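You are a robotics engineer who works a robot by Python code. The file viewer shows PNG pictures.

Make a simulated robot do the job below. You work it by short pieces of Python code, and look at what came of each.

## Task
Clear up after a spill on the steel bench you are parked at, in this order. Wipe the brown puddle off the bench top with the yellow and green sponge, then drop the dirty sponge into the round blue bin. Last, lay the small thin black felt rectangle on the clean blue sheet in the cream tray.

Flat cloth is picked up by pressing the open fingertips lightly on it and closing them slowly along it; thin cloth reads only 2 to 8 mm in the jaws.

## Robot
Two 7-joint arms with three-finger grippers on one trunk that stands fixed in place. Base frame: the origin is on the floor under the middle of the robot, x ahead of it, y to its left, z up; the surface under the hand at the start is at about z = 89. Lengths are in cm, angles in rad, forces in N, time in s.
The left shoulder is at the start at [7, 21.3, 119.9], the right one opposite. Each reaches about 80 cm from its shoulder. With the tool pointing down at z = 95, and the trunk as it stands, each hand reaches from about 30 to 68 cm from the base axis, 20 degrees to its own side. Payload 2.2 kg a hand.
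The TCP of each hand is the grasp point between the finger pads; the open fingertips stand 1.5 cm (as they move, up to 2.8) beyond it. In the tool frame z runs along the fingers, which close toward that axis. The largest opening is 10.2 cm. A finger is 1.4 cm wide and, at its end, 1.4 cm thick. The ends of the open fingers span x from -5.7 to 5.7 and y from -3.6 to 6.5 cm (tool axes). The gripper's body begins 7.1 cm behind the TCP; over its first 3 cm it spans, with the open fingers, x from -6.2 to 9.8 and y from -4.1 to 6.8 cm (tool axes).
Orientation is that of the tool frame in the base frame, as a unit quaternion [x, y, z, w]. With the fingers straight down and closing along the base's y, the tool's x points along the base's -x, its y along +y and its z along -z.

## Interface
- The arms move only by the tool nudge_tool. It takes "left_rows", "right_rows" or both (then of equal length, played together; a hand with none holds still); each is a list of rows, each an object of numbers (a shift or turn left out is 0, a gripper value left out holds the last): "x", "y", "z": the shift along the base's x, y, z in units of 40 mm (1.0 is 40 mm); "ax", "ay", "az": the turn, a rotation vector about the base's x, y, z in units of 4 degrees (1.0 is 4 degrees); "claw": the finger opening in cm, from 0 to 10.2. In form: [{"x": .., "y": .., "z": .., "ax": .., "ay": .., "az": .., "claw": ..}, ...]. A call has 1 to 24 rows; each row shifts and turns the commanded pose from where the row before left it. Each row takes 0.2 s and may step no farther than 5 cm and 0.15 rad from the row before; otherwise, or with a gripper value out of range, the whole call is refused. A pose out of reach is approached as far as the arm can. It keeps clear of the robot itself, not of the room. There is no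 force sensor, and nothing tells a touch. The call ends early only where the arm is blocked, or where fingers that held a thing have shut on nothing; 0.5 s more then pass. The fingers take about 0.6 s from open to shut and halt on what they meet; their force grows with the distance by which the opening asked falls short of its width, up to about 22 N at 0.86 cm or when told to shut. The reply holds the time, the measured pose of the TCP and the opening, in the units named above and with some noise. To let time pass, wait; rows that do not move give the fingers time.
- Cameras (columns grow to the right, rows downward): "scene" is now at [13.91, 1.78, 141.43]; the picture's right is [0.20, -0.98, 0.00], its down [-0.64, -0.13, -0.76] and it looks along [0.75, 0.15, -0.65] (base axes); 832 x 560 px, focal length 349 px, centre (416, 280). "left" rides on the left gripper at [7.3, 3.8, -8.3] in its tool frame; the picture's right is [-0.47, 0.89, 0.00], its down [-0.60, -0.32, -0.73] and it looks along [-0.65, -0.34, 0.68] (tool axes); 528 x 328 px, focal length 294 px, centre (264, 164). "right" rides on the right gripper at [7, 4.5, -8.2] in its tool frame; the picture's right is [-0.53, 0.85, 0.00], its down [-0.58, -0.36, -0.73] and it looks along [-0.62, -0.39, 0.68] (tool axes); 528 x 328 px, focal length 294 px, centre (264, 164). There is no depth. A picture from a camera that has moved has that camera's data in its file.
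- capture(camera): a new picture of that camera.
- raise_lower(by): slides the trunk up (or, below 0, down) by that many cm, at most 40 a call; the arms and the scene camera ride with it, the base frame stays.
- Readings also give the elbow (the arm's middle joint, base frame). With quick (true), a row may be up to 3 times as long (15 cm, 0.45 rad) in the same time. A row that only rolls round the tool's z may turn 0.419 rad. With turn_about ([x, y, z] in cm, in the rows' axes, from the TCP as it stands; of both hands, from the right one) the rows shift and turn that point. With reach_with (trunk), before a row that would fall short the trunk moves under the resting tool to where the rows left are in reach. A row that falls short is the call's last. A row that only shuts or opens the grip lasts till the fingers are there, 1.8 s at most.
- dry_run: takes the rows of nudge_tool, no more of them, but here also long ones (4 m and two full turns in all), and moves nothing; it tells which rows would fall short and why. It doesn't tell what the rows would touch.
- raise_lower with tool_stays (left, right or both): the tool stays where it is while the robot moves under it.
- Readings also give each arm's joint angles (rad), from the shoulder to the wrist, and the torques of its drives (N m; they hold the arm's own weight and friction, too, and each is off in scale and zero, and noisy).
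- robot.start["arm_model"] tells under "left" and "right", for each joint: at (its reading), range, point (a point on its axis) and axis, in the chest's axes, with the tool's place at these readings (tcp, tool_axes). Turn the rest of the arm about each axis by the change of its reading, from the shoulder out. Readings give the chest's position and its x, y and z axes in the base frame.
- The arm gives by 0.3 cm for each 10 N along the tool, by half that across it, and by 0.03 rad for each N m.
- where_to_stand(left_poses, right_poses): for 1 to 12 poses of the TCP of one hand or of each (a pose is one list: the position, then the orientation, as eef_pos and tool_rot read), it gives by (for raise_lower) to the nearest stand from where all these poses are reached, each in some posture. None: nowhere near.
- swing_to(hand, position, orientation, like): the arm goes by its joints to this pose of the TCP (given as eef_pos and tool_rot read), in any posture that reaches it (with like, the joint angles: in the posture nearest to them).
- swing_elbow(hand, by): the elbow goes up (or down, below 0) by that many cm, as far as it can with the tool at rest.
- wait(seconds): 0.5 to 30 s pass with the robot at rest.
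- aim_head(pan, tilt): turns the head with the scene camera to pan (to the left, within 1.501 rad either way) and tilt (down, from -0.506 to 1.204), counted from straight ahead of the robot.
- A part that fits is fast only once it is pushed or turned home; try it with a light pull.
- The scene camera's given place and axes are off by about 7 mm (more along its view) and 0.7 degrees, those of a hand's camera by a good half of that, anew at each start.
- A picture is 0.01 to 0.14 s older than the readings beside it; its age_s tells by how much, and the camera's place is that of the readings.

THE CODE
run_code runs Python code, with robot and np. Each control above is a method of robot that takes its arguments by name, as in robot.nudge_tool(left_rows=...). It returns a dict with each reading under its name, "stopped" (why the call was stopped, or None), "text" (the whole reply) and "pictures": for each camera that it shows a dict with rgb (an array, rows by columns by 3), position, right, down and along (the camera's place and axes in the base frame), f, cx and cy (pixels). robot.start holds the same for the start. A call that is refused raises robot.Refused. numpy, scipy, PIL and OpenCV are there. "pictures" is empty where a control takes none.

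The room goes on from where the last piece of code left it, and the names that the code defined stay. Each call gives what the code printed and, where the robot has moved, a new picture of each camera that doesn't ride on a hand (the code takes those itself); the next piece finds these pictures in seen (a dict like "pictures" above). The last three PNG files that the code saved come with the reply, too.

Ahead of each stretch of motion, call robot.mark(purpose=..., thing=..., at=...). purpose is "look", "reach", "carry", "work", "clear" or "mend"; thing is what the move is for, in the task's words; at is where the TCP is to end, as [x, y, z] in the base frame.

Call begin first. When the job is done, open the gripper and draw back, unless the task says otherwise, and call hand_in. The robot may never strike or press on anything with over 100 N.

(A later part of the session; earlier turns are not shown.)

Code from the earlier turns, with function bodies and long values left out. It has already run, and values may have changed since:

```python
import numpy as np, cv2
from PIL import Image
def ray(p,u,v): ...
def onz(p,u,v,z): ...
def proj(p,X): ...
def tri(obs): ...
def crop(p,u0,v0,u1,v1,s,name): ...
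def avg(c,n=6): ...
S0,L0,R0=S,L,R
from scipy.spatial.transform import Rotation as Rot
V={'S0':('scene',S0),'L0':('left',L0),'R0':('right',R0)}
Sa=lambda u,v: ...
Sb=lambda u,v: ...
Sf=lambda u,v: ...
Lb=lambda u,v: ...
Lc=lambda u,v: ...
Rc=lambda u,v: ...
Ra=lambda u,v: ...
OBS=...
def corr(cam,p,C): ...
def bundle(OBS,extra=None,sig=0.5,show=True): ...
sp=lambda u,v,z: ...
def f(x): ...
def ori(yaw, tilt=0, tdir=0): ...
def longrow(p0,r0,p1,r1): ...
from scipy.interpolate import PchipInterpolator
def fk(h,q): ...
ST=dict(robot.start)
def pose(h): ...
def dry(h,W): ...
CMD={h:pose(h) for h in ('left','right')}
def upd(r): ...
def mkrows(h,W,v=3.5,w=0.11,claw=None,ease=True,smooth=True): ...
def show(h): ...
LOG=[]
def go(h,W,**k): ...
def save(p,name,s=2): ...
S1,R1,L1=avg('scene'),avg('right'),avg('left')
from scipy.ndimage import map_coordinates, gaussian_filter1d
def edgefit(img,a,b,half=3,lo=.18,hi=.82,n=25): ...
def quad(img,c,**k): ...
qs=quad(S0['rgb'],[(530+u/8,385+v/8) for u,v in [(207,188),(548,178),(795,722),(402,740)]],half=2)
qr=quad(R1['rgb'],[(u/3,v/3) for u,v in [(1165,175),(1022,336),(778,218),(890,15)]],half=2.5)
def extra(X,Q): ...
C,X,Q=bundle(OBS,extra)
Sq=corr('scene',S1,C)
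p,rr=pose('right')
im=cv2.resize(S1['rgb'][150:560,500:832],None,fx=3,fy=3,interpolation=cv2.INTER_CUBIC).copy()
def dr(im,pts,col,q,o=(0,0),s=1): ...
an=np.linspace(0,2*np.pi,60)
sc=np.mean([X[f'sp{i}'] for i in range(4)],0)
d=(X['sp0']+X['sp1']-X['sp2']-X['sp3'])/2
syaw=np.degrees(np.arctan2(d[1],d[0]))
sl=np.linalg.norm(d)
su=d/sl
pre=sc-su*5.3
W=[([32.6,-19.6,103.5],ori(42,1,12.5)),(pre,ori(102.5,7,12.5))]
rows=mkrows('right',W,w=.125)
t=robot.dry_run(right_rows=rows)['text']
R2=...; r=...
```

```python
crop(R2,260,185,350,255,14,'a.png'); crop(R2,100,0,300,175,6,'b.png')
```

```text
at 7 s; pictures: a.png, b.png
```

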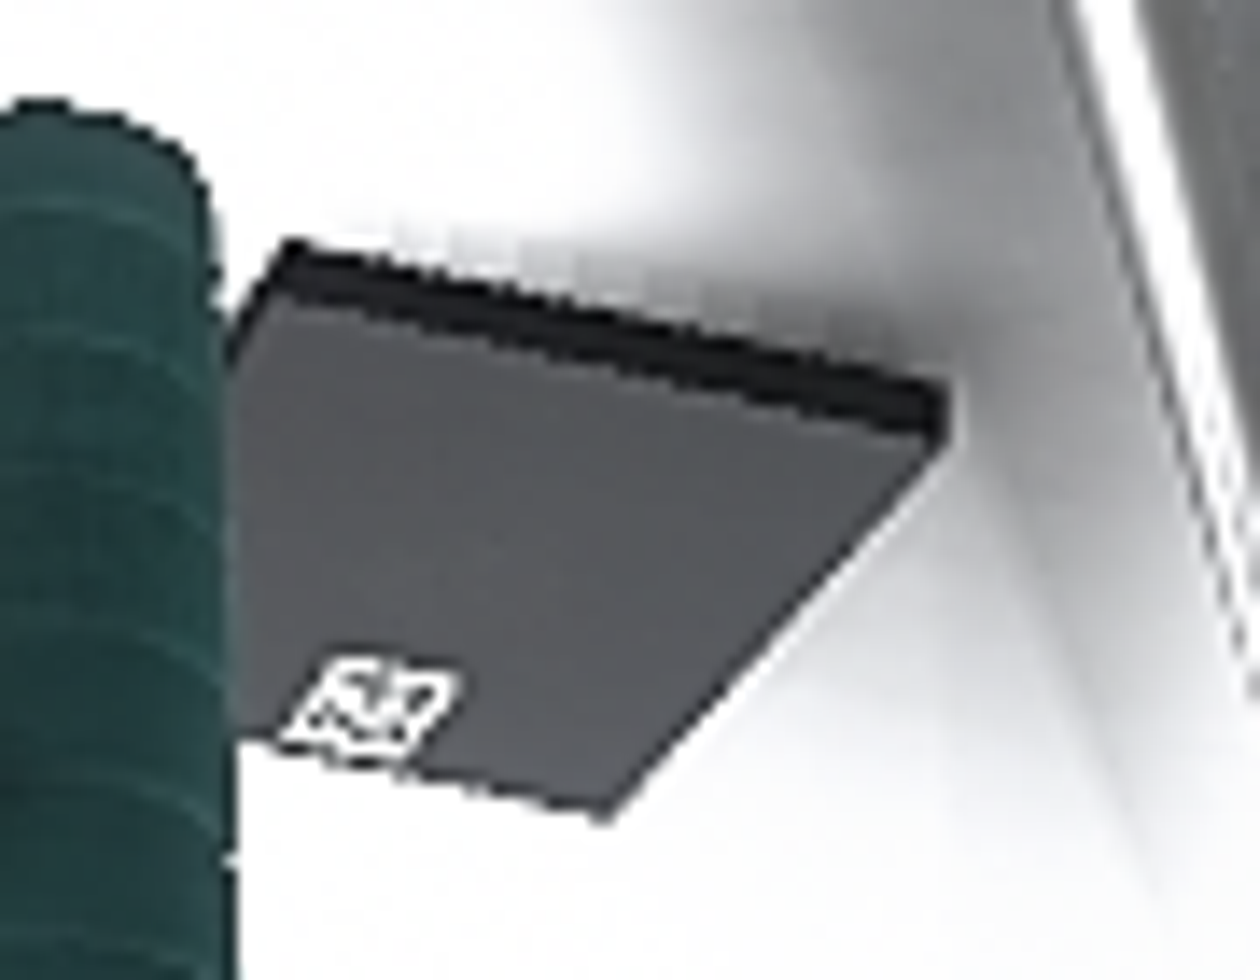

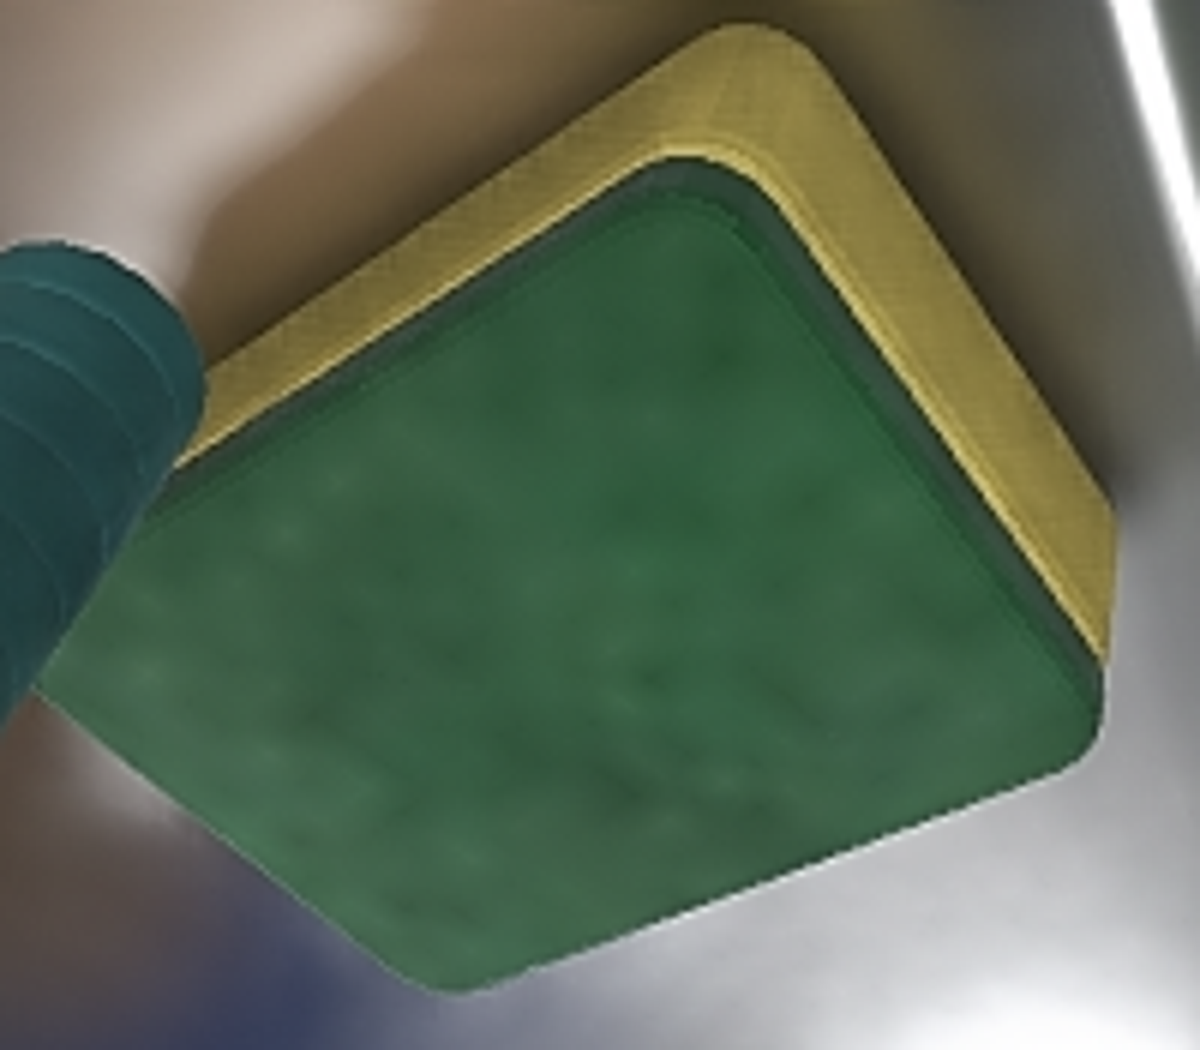

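```python
V['R2']=('right',R2)
R2f=lambda u,v:('R2',260+u/14,185+v/14)
OBS['feltR']=[Sf(722,733),Lc(143,112),R2f(265,292)]
OBS['feltN']=[Sf(580,903),R2f(948,440)]
OBS['feltL']=[Sf(327,667),R2f(606,822)]
OBS['tag']=[Sf(444,624),Lc(298,59),R2f(368,708)]
OBS['pen']=[('S0',312,290.5),Lc(1312,225),('R2',678/3,941/3)]
ls=[edgefit(R2['rgb'],(100+a[0]/6,a[1]/6),(100+b[0]/6,b[1]/6),half=2.5,lo=.05,hi=.95) for a,b in [((50,700),(380,965)),((520,975),(1050,775))]]
x=np.cross(*ls); OBS['sp0']=OBS['sp0'][:2]+[('R2',*(x[:2]/x[2]))]
def extra(X,Q):
    return [(X[f'sp{i}'][2]-X['sp0'][2])/.25 for i in (1,2,3)]+[(X['flapNR'][2]-X['flapNL'][2])/.2,(X['feltF'][2]-.35-X['boxbot'][2])/.2]+[(X[k][2]-X['hingeL'][2])/.3 for k in('hingeR','bfr','bfl')]+[(X[k][2]-X['feltR'][2])/.05 for k in('feltF','feltN','feltL')]
C,X,Q=bundle(OBS,extra)
Rq=Q['R2']
for k,(u,v) in dict(feltR=(285,238),feltN=(948,384)).items():
    o,d=ray(Rq,*R2f(u,v)[1:]); t=((X[k]-o)[:2]@d[:2])/(d[:2]@d[:2]); print(k,'bottom',o+t*d)
zb=X['feltR'][2]-.38
print('sponge bottom edges',[onz(Rq,100+u/6,v/6,zb+.1) for u,v in [(210,372),(690,45),(830,75),(1110,500)]])
print('sponge top edges',[onz(Rq,100+u/6,v/6,X['sp0'][2]) for u,v in [(50,700),(380,965),(520,975),(1050,775)]])
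print('bench edge',[onz(Rq,u/3,v/3,zb) for u,v in [(862,5),(1040,620),(943,5),(1060,560)]])
```

```text
scene [0.38 0.41 0.11] [-0.29  0.97  0.28]
left [ 0.12 -0.18 -0.19] [-0.26  0.15  0.19]
right [0.23 0.36 0.03] [-0.35  0.24 -0.09]
lA [348.12  -6.51  41.88] [13.9   1.39  4.35] [[0.0, -0.0], [0.0, -0.0]]
lA2 [345.24  -6.24  61.02] [13.37  1.36  3.46] [[-0.1, 0.2], [-0.0, 0.2]]
lB [341.3  -53.02  44.03] [12.81  2.82  4.02] [[0.1, -0.1], [0.0, -0.2]]
hB [347.04 -78.2   41.39] [12.36  3.5   3.94] [[0.1, 0.1], [0.1, 0.4], [0.0, -0.3]]
lB2 [342.6  -53.22  61.73] [12.56  2.78  3.26] [[-0.0, 0.0], [-0.0, 0.0]]
lC [ 342.24 -246.49   44.23] [14.15 11.34  4.45] [[0.1, -0.0], [0.0, 0.1], [0.1, -0.2]]
cab [ 343.92 -237.43    7.7 ] [14.8  11.37  6.29] [[-0.0, 0.2], [-0.1, 0.0], [0.2, 0.2]]
jar1 [ 91.42 -32.61 101.05] [0.57 0.38 0.44] [[0.2, -0.0], [-0.0, -0.3], [0.2, 0.1]]
jar2 [ 80.61 -22.25 101.44] [0.77 0.35 0.59] [[0.1, 0.0], [0.2, -0.1]]
jar3 [ 71.29 -33.67 100.98] [0.43 0.43 0.51] [[-0.1, -0.2], [0.1, 0.2]]
bfr [102.12 -44.64 110.47] [0.67 0.49 0.37] [[-0.0, -0.3], [-0.2, -0.2]]
bfl [101.9  -12.34 110.56] [0.78 0.3  0.4 ] [[0.3, -0.2], [0.2, -0.3]]
hingeL [ 59.77 -12.51 110.68] [0.19 0.16 0.29] [[0.1, -0.1], [-0.3, -0.6], [0.4, 0.4]]
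hingeR [ 59.86 -44.67 110.8 ] [0.36 0.39 0.35] [[-0.3, 0.1], [-0.5, 0.4]]
flapNL [ 40.53 -12.38 104.83] [0.12 0.13 0.29] [[-0.0, 0.2], [0.1, 0.2]]
boxbot [ 60.12 -11.9   89.01] [0.16 0.16 0.31] [[-0.2, 0.2], [-0.1, -0.0], [0.1, 0.3]]
lflap [60.55 -6.07 95.78] [0.21 0.16 0.34] [[-0.2, -0.1], [-0.2, 0.1], [-0.0, -0.1]]
lflapfar [104.09  -6.34  94.35] [1.42 0.31 0.9 ] [[0.0, 0.0], [0.0, -0.0]]
sheet [60.81 30.4  89.03] [0.32 0.27 0.48] [[0.2, -0.1], [0.0, -0.2]]
feltF [43.84  1.34 89.33] [0.1  0.14 0.26] [[-0.2, -0.0], [-0.2, 0.1]]
feltR [39.9  -4.56 89.33] [0.07 0.12 0.26] [[0.4, -0.6], [0.1, -0.1], [0.3, 0.1]]
tag [41.06  1.67 89.43] [0.09 0.14 0.27] [[-0.0, 0.2], [-0.1, -0.2], [-0.3, 0.1]]
sp0 [ 44.55 -14.92  91.76] [0.1  0.09 0.28] [[0.4, -0.0], [0.4, 0.2], [0.3, -0.2]]
sp1 [ 46.17 -21.32  91.75] [0.2  0.13 0.36] [[0.1, 0.0], [0.0, -0.0]]
sp2 [ 36.59 -23.47  91.74] [0.11 0.13 0.37] [[-0.3, -0.2], [-0.3, 0.1]]
sp3 [ 35.21 -16.95  91.71] [0.09 0.09 0.35] [[0.1, -0.1], [0.0, -0.1]]
flapNR [ 40.61 -44.38 104.72] [0.16 0.27 0.26] [[0.5, 0.0], [-0.3, 0.1]]
sd [ 44.07 -49.48  90.15] [0.29 0.51 0.48] [[0.0, -0.0], [-0.0, -0.0]]
feltN [35.7  -1.78 89.33] [0.08 0.13 0.26] [[-0.0, 0.3], [-0.2, 0.1]]
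feltL [39.66  4.09 89.35] [0.1  0.15 0.26] [[-0.2, 0.1], [-0.1, -0.2]]
pen [63.4  32.54 91.  ] [0.21 0.27 0.31] [[-0.2, 0.3], [-0.0, -0.0], [-0.4, 0.1]]
cost 17.72394618780475
feltR bottom [39.83 -4.53 88.87]
feltN bottom [35.67 -1.77 88.87]
sponge bottom edges [array([ 43.75, -21.86,  89.05]), array([ 37.45, -23.25,  89.05]), array([ 36.39, -22.66,  89.05]), array([ 35.33, -17.9 ,  89.05])]
sponge top edges [array([ 45.81, -20.3 ,  91.76]), array([ 44.91, -15.74,  91.76]), array([ 43.28, -15.19,  91.76]), array([ 36.11, -16.78,  91.76])]
bench edge [array([ 33.87, -22.38,  88.95]), array([33.68, -2.7 , 88.95]), array([ 32.61, -21.98,  88.95]), array([32.67, -5.93, 88.95])]
at 7 s; pictures: none, as the robot has not moved
```

```python
p,rr=pose('right')
def toolplane(q,u,v,x0):
    o,d=ray(q,u,v);o=rr.inv().apply(o-p);d=rr.inv().apply(d);return o+d*(x0-o[0])/d[0]
print('knuckle',toolplane(Rq,1487/3,323/3,.8),'link',toolplane(Rq,1470/3,500/3,0),toolplane(Rq,1312/3,900/3,0),'tip',toolplane(Rq,1190/3,135/3,0))
ZB=88.95
sc=np.array([40.62,-19.2,0]); G=sc-su*3.55+[.1,-.04,0]; G[2]=92.2
robot.mark(purpose='reach',thing='yellow and green sponge',at=G.tolist())
r=go('right',[(G,ori(102.5,7,12.5))],v=1.6)
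S3,R3,L3=avg('scene',3),avg('right',3),avg('left',3)
save(R3,'a.png',2); crop(S3,520,300,832,560,3,'b.png'); crop(L3,0,0,200,160,5,'c.png')
```

```text
knuckle [ 0.8   6.79 -3.37] link [-0.    6.28 -4.19] [ 0.    4.33 -6.6 ] tip [0.   6.07 1.73]
t 8.6 stopped None pos [ 37.15 -19.95  92.11] err [-0.1   0.06 -0.09] [-0.1  -0.02 -0.15] open 9.98
   q [1.85, 0.976, -2.159, 2.321, 1.321, -1.155, -0.419] tau [10.69, -2.78, 5.4, 0.66, -0.21, 0.15, 0.02] elbow [25.75, -45.28, 123.39] chest [-0.02, 0.04, 119.84]
at 9 s; pictures: scene, a.png, b.png, c.png
```

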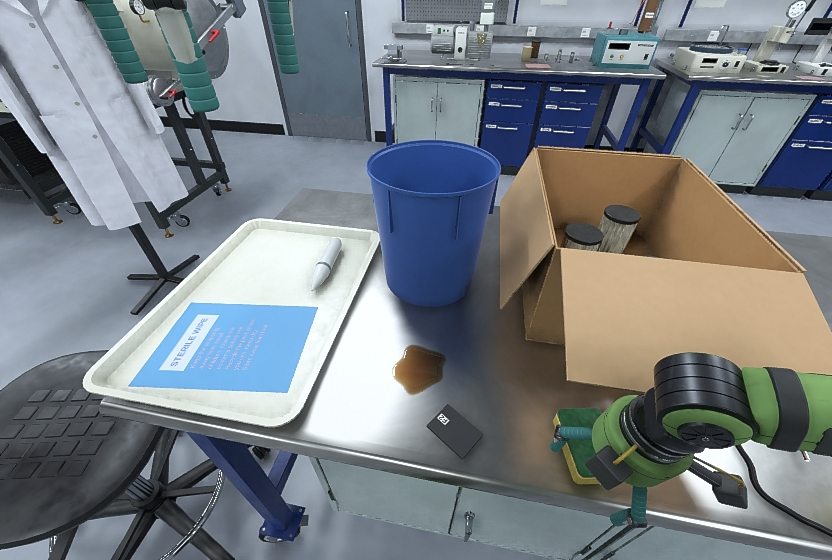

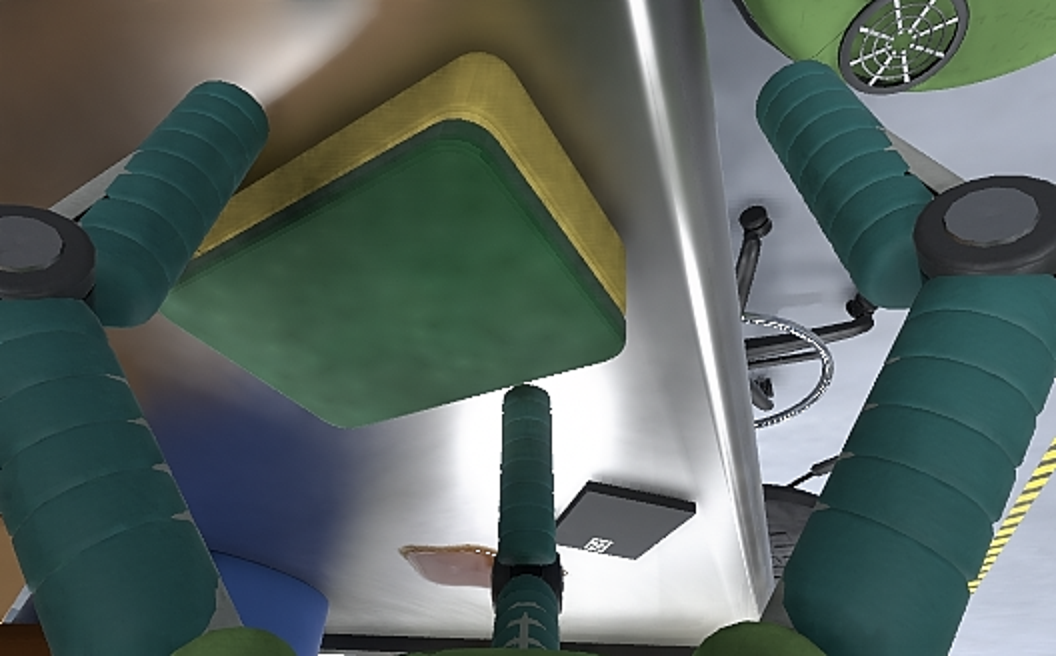

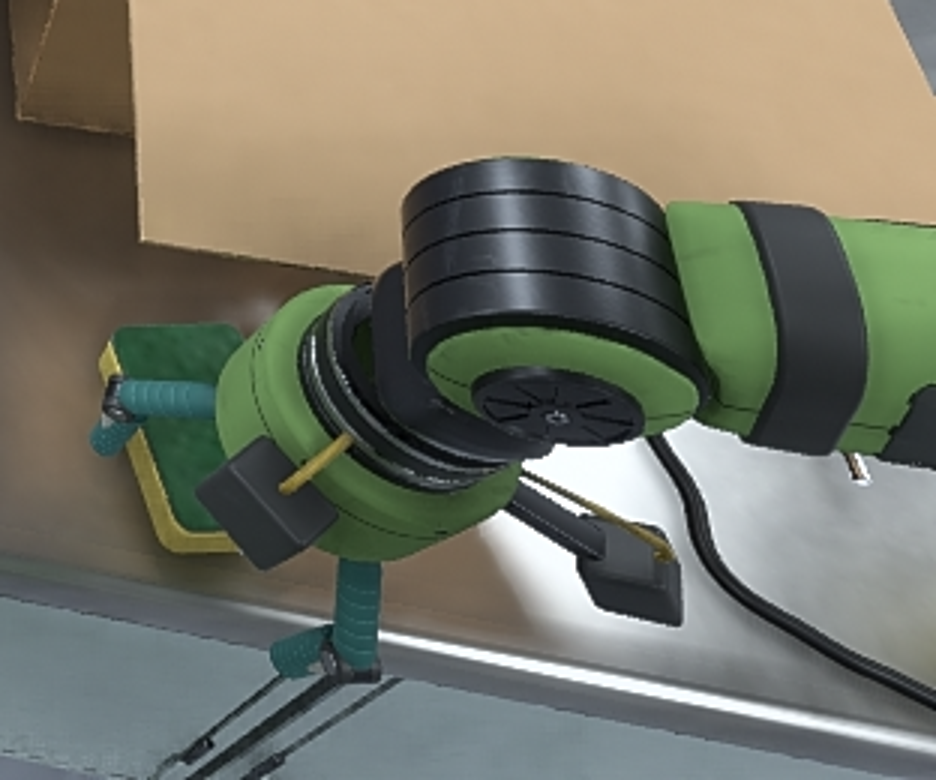

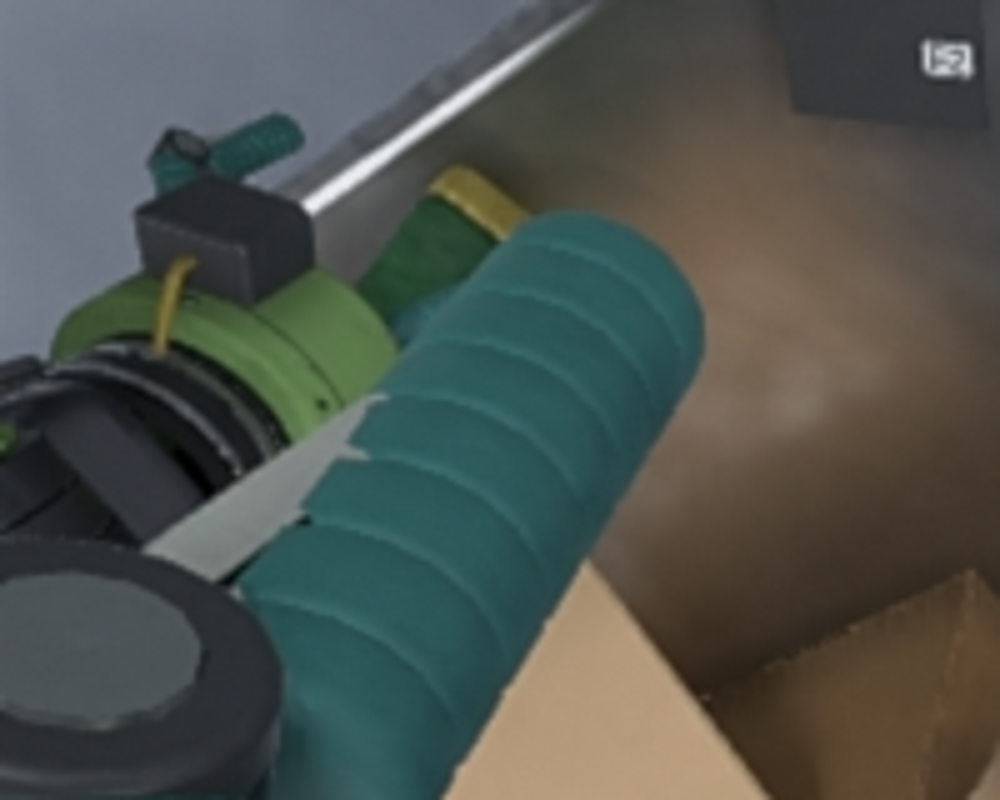

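```python
def grip(h,vals):
    r=robot.nudge_tool(**{h+'_rows':[{'claw':float(v)} for v in vals]});upd(r);LOG.append(dict(ST));show(h)
    if r['stopped']: print(r['text'])
    return r
r=grip('right',[6.5])
R4=avg('right',3); save(R4,'a.png',2)
```

```text
t 9.4 stopped None pos [ 37.3  -20.07  92.26] err [ 0.05 -0.06  0.06] [-0.09 -0.18 -0.15] open 6.41
   q [1.852, 0.977, -2.157, 2.323, 1.321, -1.155, -0.419] tau [9.44, -1.97, 4.67, 0.97, 0.11, -0.1, 0.04] elbow [25.75, -45.28, 123.39] chest [-0.04, 0.06, 119.84]
at 9 s; pictures: scene, a.png
```

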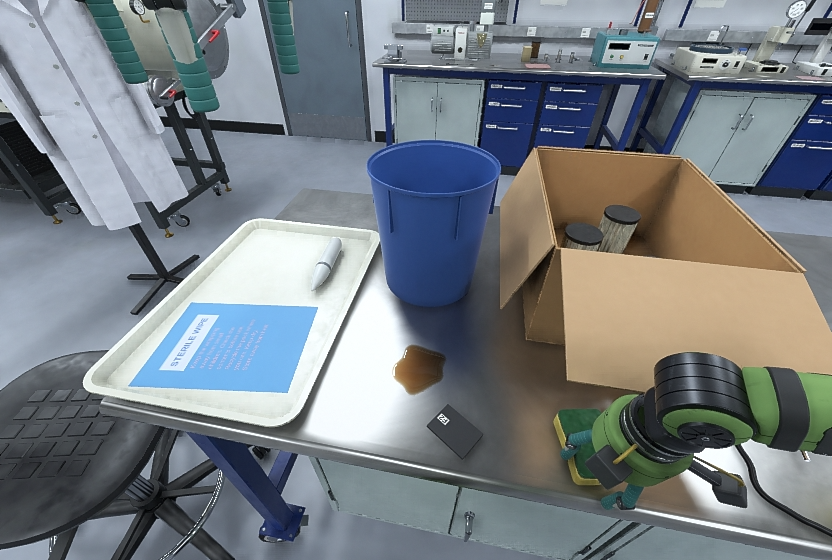

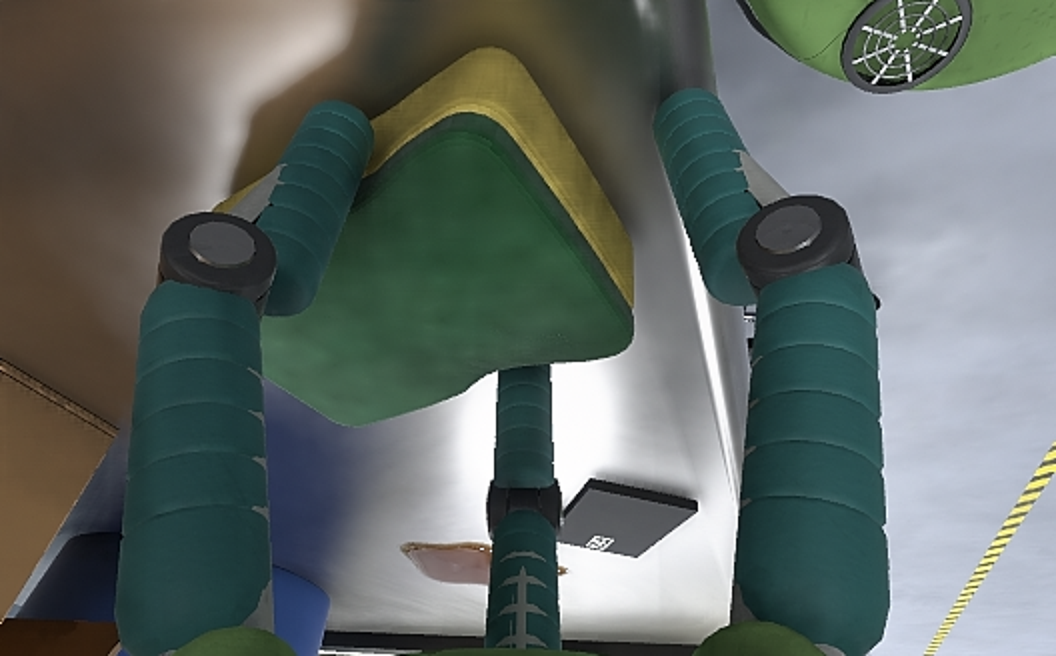

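```python
Sq=corr('scene',S0,C)
def puddle(Sx,box=(370,320,470,410)):
    u0,v0,u1,v1=box; a=Sx['rgb'][v0:v1,u0:u1].astype(int); m=((a[...,0]-a[...,2])>8).astype(np.uint8)
    cs,_=cv2.findContours(m,cv2.RETR_EXTERNAL,cv2.CHAIN_APPROX_NONE); q=corr('scene',Sx,C)
    return [np.array([onz(q,u0+u+.5,v0+v+.5,ZB)[:2] for u,v in c[:,0]]) for c in sorted(cs,key=lambda c:-len(c))]
PU=puddle(S0)[0]; print(PU.min(0),PU.max(0),PU.mean(0))
e1=np.array([np.cos(np.radians(-34)),np.sin(np.radians(-34))]);e2=np.array([-e1[1],e1[0]])
print('e1',(PU@e1).min(),(PU@e1).max(),'e2',(PU@e2).min(),(PU@e2).max(),'felt e2',X['feltF'][:2]@e2,X['feltL'][:2]@e2)
robot.mark(purpose='carry',thing='yellow and green sponge',at=[45,6.5,93])
r=go('right',[([36.5,-19.6,94.6],ori(102.5,7,12.5)),([36.5,-12,96],ori(98,7,8)),([38,-5,96.2],ori(85,6,-5))],claw=5.5,v=3)
R5=avg('right',3); save(R5,'a.png',2)
```

```text
[44.59  2.95] [54.79 11.72] [49.83  7.23]
e1 32.636624729980774 42.06440709327345 e2 29.66475270949708 38.53934273845229 felt e2 25.621533474941582 25.568117580504303
t 11.9 stopped None pos [37.9  -4.97 96.32] err [-0.1   0.03  0.12] [ 0.11 -0.01 -0.27] open 5.46
   q [1.847, 0.421, -1.939, 2.129, 1.55, -1.244, 0.202] tau [13.41, -1.0, 5.87, -0.52, 0.01, 0.11, -0.09] elbow [34.84, -31.2, 126.51] chest [-0.02, 0.05, 119.8]
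at 12 s; pictures: scene, a.png
```

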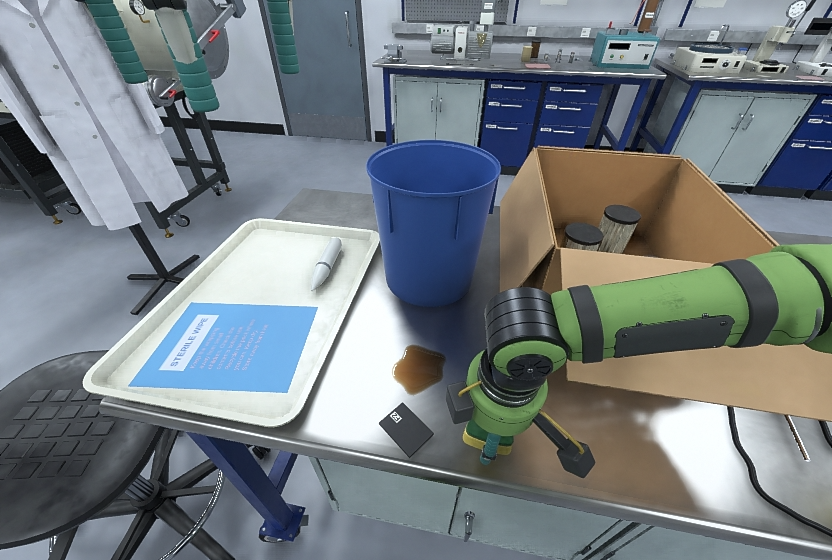

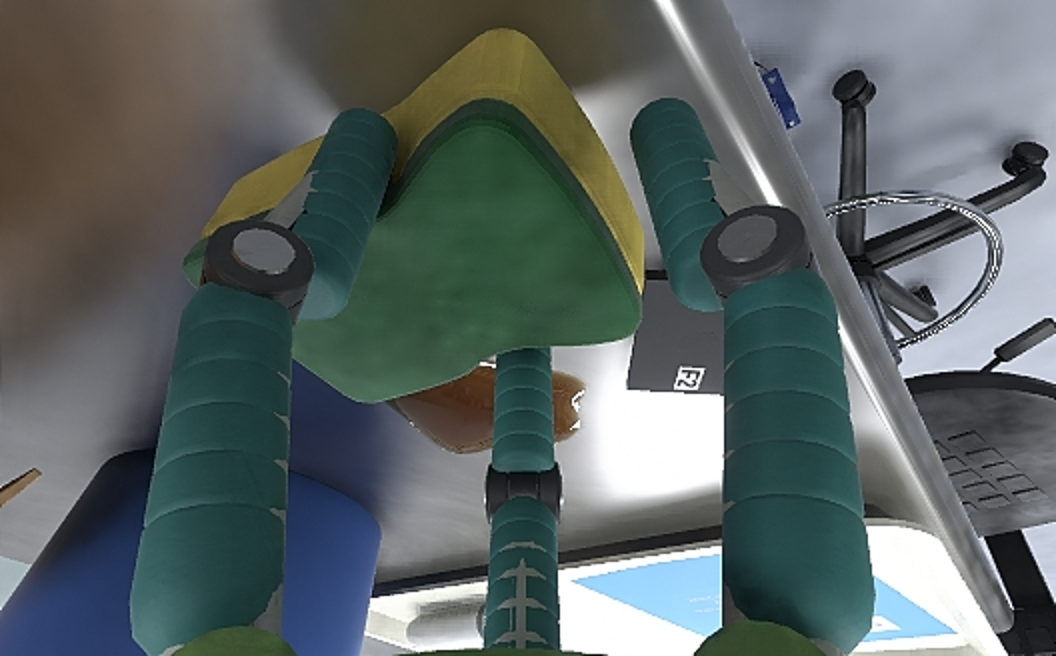

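```python
S5,L5=avg('scene'),avg('left')
crop(S5,350,330,610,490,6,'a.png'); crop(L5,0,0,330,170,4,'b.png'); crop(R5,80,0,400,240,4,'c.png')
print(r['text'])
```

```text
t: 11.9
left_eef_pos: [36.89, 18.68, 136.98]
left_tool_rot: [0.001, 1.0, -0.001, -0.002]
left_opening: 9.98
left_joint angles: [2.751, 0.538, -2.026, 1.349, 2.491, -2.011, 0.785]
left_joint torques: [8.77, -2.92, 3.82, -4.16, -0.04, -0.12, -0.05]
left_elbow: [18.4, 34.45, 144.43]
right_eef_pos: [37.9, -4.97, 96.32]
right_tool_rot: [-0.673, 0.738, -0.038, 0.036]
right_opening: 5.46
right_joint angles: [1.847, 0.421, -1.939, 2.129, 1.55, -1.244, 0.202]
right_joint torques: [13.41, -1.0, 5.87, -0.52, 0.01, 0.11, -0.09]
right_elbow: [34.84, -31.2, 126.51]
right joints allow a turn about the tool's z of: [2.793, -3.142]
trunk travel left (down, up): [-73.6, 20.4]
chest position: [-0.02, 0.05, 119.8]
chest axes: [[1.0, 0.0, -0.0001], [0.0, 1.0, -0.0001], [0.0001, 0.0001, 1.0]]
head pan, tilt: [0.197, 0.705]
at 12 s; pictures: a.png, b.png, c.png
```

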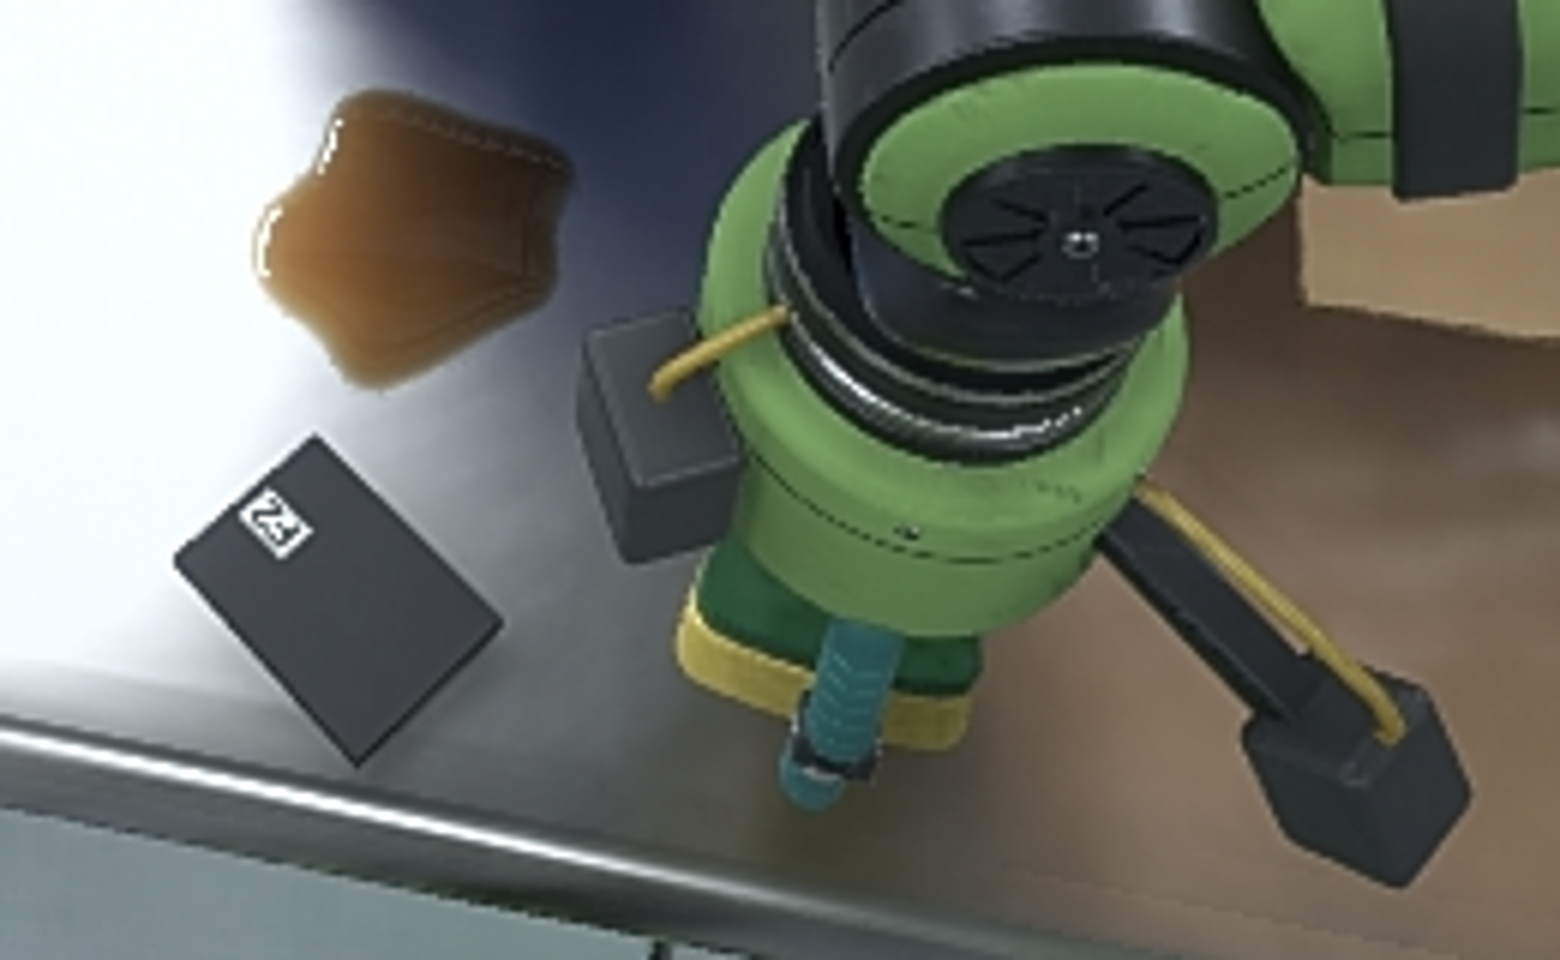

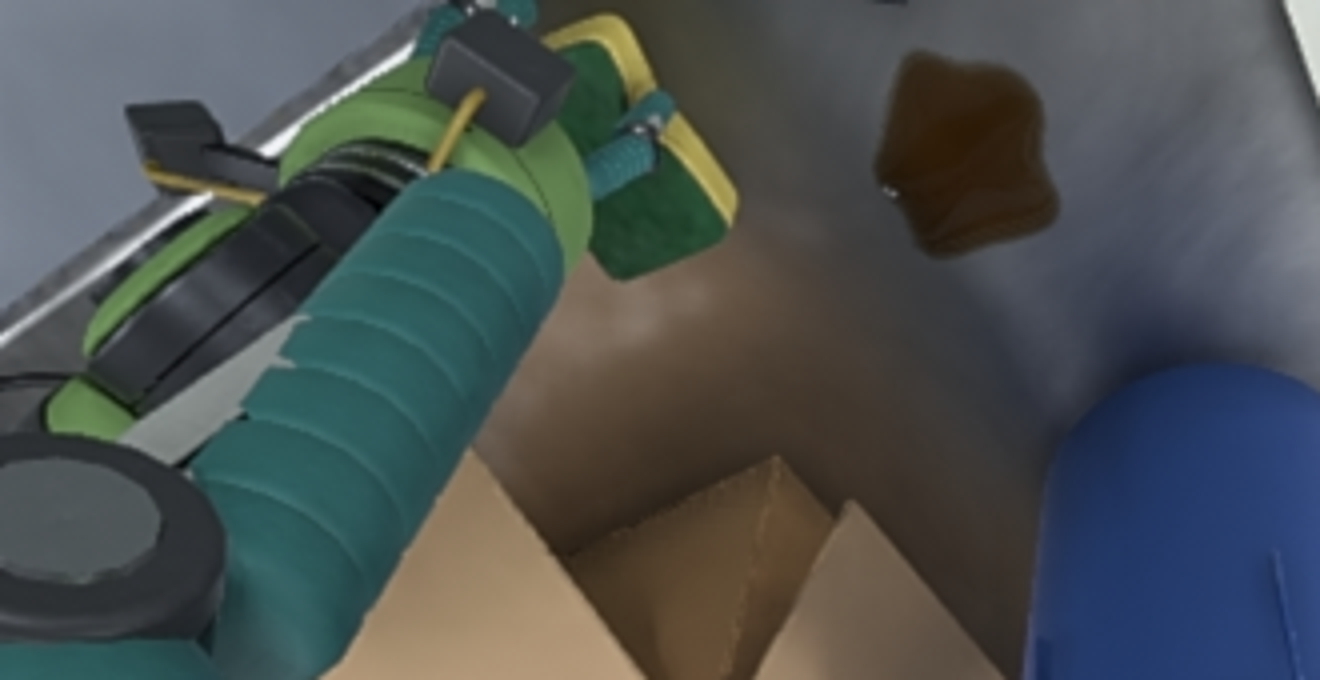

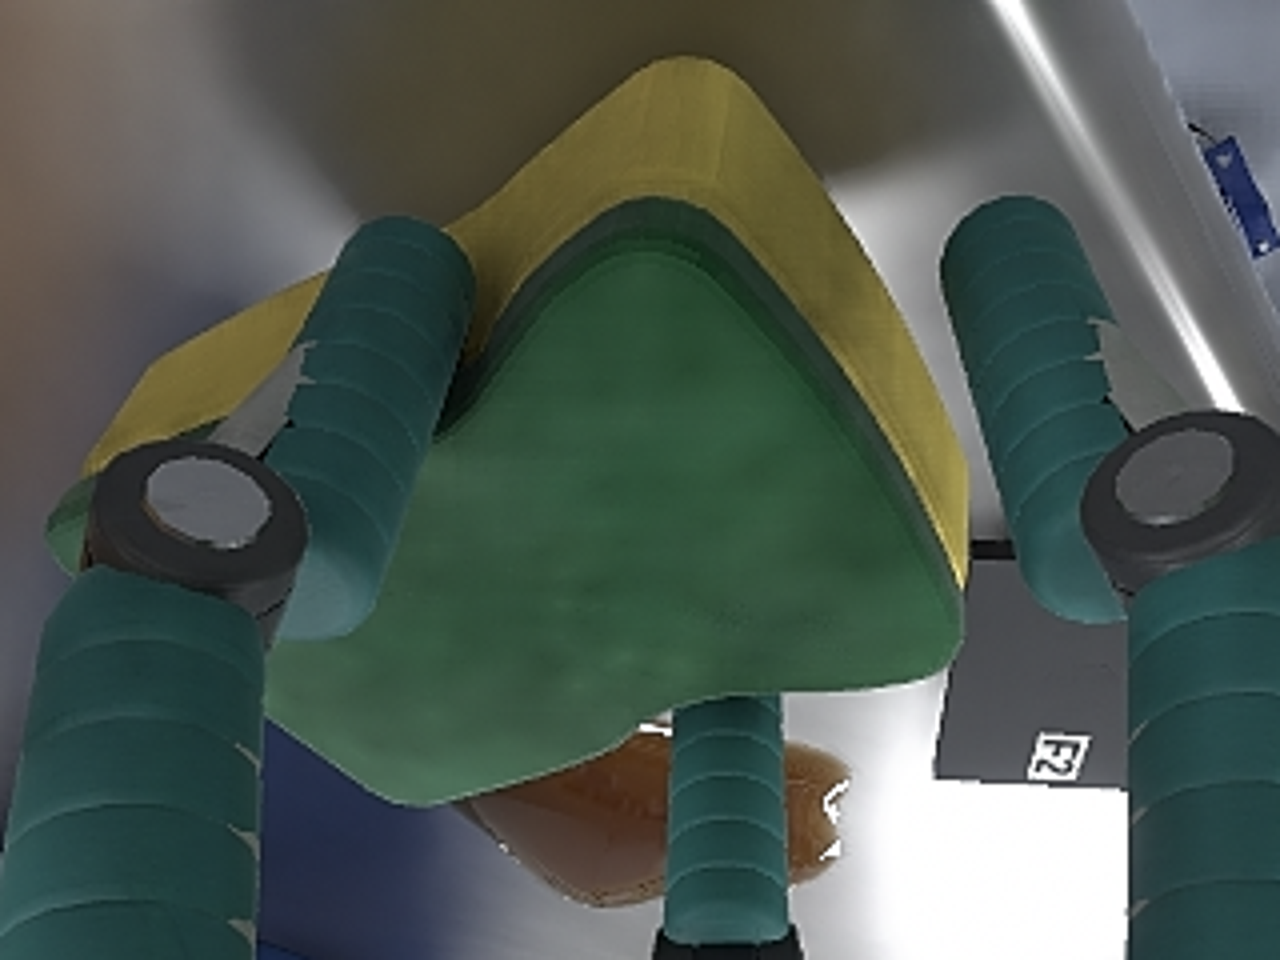

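```python
Sq,Lq,Rq=corr('scene',S5,C),corr('left',L5,C),corr('right',R5,C)
s5=lambda u,v:(Sq,350+u/6,330+v/6); r5=lambda u,v:(Rq,80+u/4,v/4); l5=lambda u,v:(Lq,u/4,v/4)
FELT=np.array([onz(*s5(u,v),89.33) for u,v in [(316,434),(504,622),(358,764),(173,558)]]);print(FELT,FELT.mean(0))
print('feltF',tri([s5(316,434),r5(934,779)]),'tag',tri([s5(276,523),r5(1059,757)]))
p,rr=pose('right')
for n,o in dict(farL=[r5(405,815),l5(730,240)],nearL=[r5(985,672),l5(606,38),s5(692,608)],nearR=[r5(655,205),s5(982,690)],nearRbot=[r5(700,20),s5(962,760)],nearLbot=[l5(622,8),s5(668,672)],farR=[l5(615,286),r5(25,545)]).items():
    Xp,e=tri(o);print(n,Xp,e,rr.inv().apply(Xp-p))
```

```text
[[42.74  8.49 89.33]
 [38.59  2.79 89.33]
 [34.56  5.72 89.33]
 [38.68 11.37 89.33]] [38.64  7.1  89.33]
feltF (array([42.83,  8.52, 89.12]), [0.02, 0.02]) tag (array([40.07,  9.  , 89.22]), [0.06, 0.06])
farL [45.84 -2.46 95.14] [0.08, 0.08] [-3.23 -7.51  1.98]
nearL [36.7  -1.33 95.38] [0.1, 0.08, 0.13] [-3.51  1.62  0.78]
nearR [36.22 -7.81 95.04] [0.05, 0.05] [2.98 1.54 1.12]
nearRbot [36.03 -7.94 91.97] [0.06, 0.06] [3.14 2.03 4.15]
nearLbot [36.58 -1.18 92.57] [0.0, 0.0] [-3.65  2.05  3.56]
farR [45.22 -8.81 95.03] [0.03, 0.03] [ 3.15 -7.47  2.08]
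at 12 s; pictures: none, as the robot has not moved
```

```python
OW=ori(0,5.5,-90)
W=[([44.5,-1,95.6],ori(30,5.5,-60)),([47.1,0.6,94.2],OW),([47.1,1.2,92.55],OW)]
t=dry('right',W+[([47.1,16,92.5],OW),([52.5,16,92.5],OW),([52.5,3,92.5],OW)]);print(t)
if 'every row' in t:
    robot.mark(purpose='carry',thing='yellow and green sponge',at=[47.0,1.2,92.55])
    r=go('right',W,v=2.5,w=.125)
    S6,R6,L6=avg('scene',3),avg('right',3),avg('left',3)
    save(R6,'a.png',2); crop(S6,350,300,610,490,4,'b.png'); crop(L6,0,0,330,170,4,'c.png')
```

```text
right hand would fall short: row 4, 5 (row 4: joint 2 at its end (1 is at the shoulder); short by 0.6 cm and 0.0 rad; another posture of the arm reaches the last pose; with reach_with the robot looks for a place from which the rows are in reach)
at 12 s; pictures: scene
```

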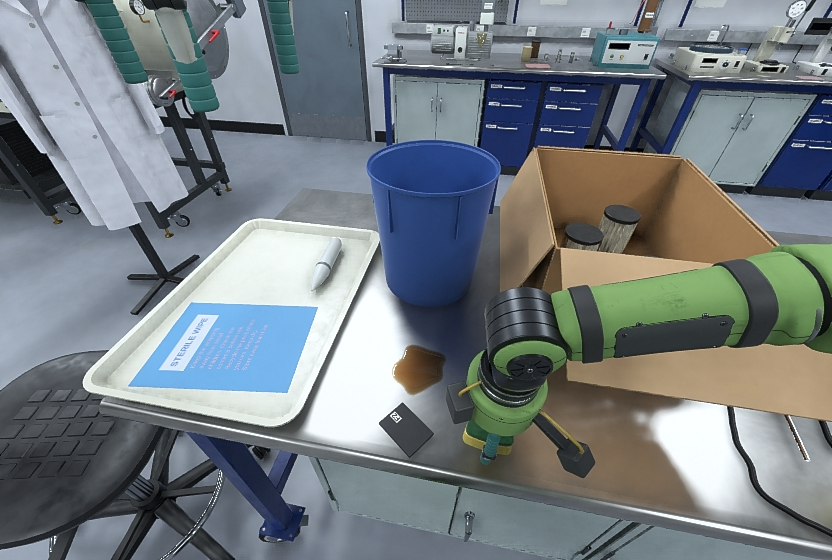

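```python
hd=56; ea=np.array([np.cos(np.radians(hd)),np.sin(np.radians(hd)),0]); en=np.array([ea[1],-ea[0],0])
OFF=np.array([.1,-.04,0])
wp=lambda a,n,z: ea*a+en*n+[0,0,z]+OFF
OW=ori(90+hd,5.5,hd)
W=[([40.3,0.6,95.6],ori(108,6,18)),(wp(24.6,35.2,94.0),ori(143,5.5,53)),(wp(25,35.2,92.55),OW)]
t=dry('right',W+[(wp(37,35.2,92.5),OW),(wp(37,39.9,92.5),OW),(wp(27,39.9,92.5),OW)]);print(t,W[-1][0])
if 'every row' in t:
    robot.mark(purpose='carry',thing='yellow and green sponge',at=W[-1][0].tolist())
    r=go('right',W,v=2.5,w=.12)
    S6,R6,L6=avg('scene',3),avg('right',3),avg('left',3)
    save(R6,'a.png',2); crop(S6,350,300,610,490,4,'b.png'); crop(L6,0,0,330,170,4,'c.png')
```

```text
every row is in reach [43.26  1.   92.55]
t 14.7 stopped None pos [43.2   0.89 92.51] err [-0.06 -0.11 -0.04] [-0.02 -0.11 -0.01] open 5.46
   q [1.686, 0.272, -1.902, 1.773, 1.573, -1.171, -1.056] tau [13.88, -1.5, 6.09, -0.2, -0.09, 0.33, 0.05] elbow [36.78, -26.69, 122.16] chest [0.01, 0.02, 119.86]
at 15 s; pictures: scene, a.png, b.png, c.png
```

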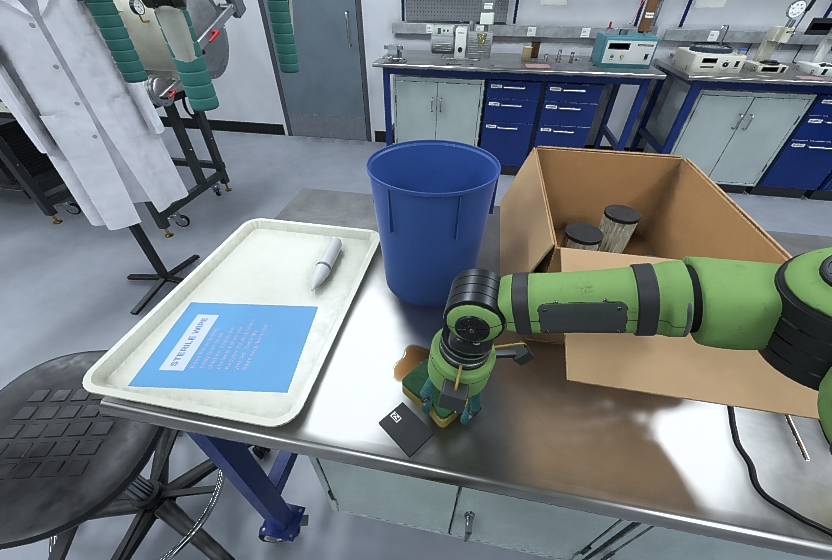

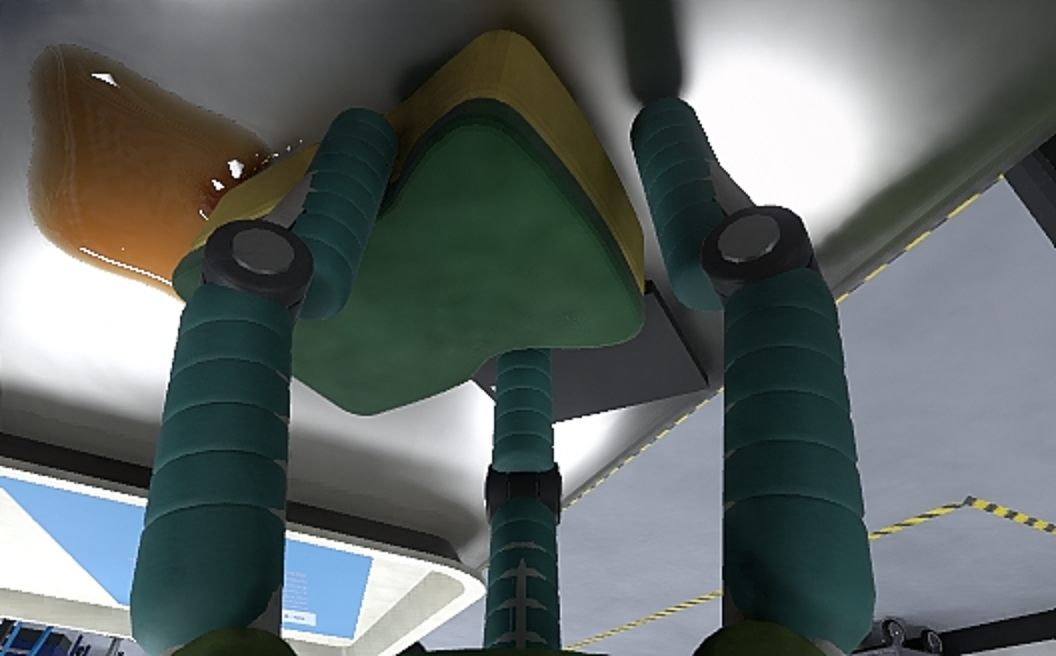

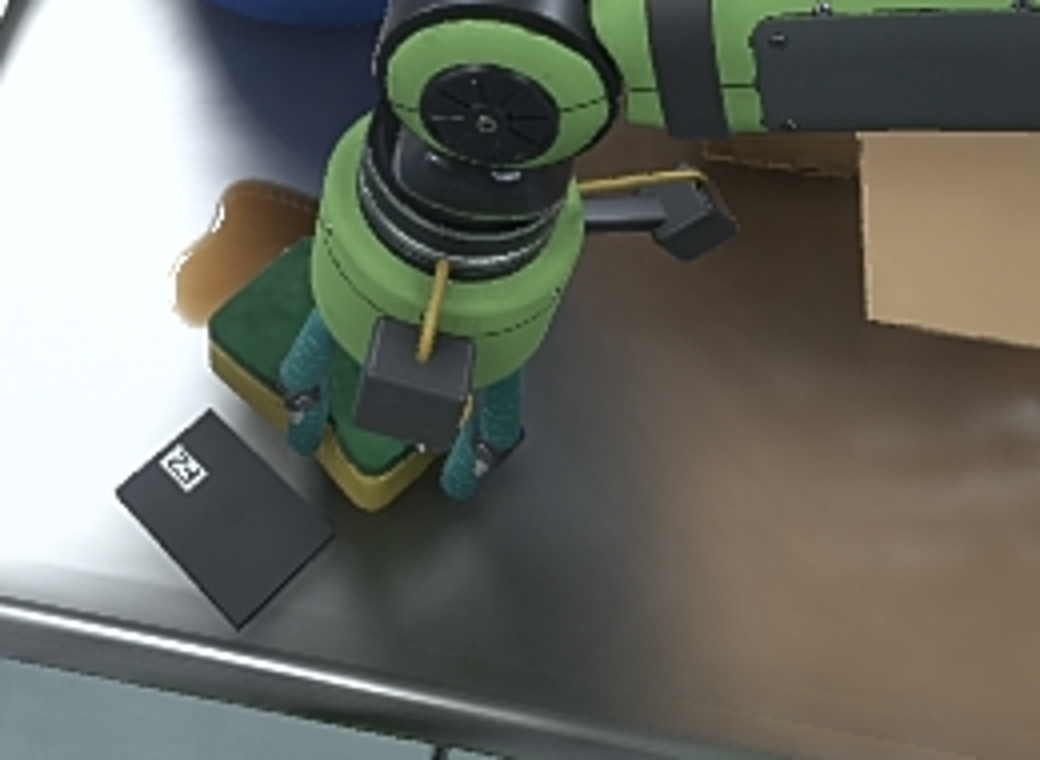

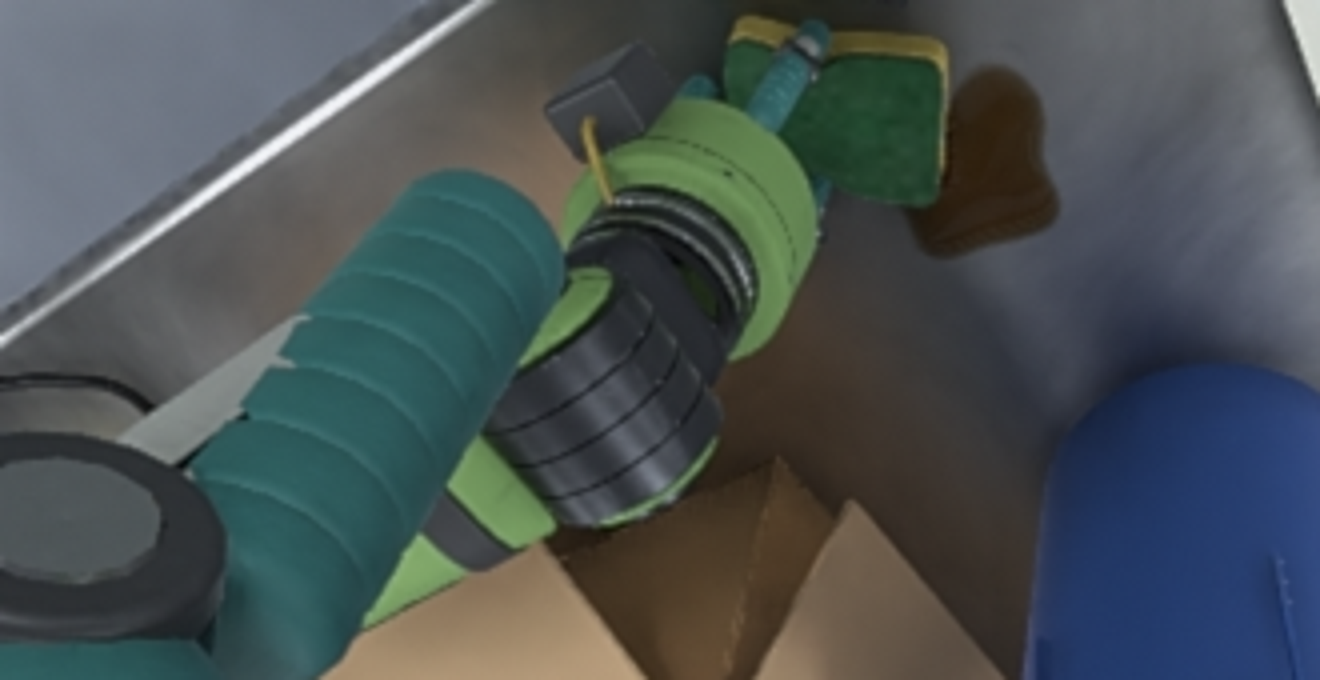

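```python
OW=ori(90+hd,4.5,hd)
robot.mark(purpose='work',thing='brown puddle',at=wp(36,35.2,92.3).tolist())
r=go('right',[(wp(26.5,35.2,92.3),OW),(wp(36,35.2,92.3),OW)],v=1.0)
def look(h='right',box=(330,280,590,490)):
    S_,R_,L_=avg('scene',3),avg('right',3),avg('left',3)
    save(R_,'a.png',2); crop(S_,*box,4,'b.png'); save(L_,'c.png',2)
    return S_,R_,L_
S7,R7,L7=look()
```

```text
t 17.7 stopped None pos [49.24 10.13 92.42] err [-0.17  0.01  0.12] [ 0.15 -0.1  -0.11] open 5.46
   q [1.602, -0.082, -1.841, 1.18, 1.684, -1.253, -1.3] tau [14.75, -1.71, 5.69, -1.11, -0.05, 0.35, -0.05] elbow [36.75, -16.1, 119.83] chest [-0.07, -0.08, 119.8]
at 18 s; pictures: scene, a.png, b.png, c.png
```

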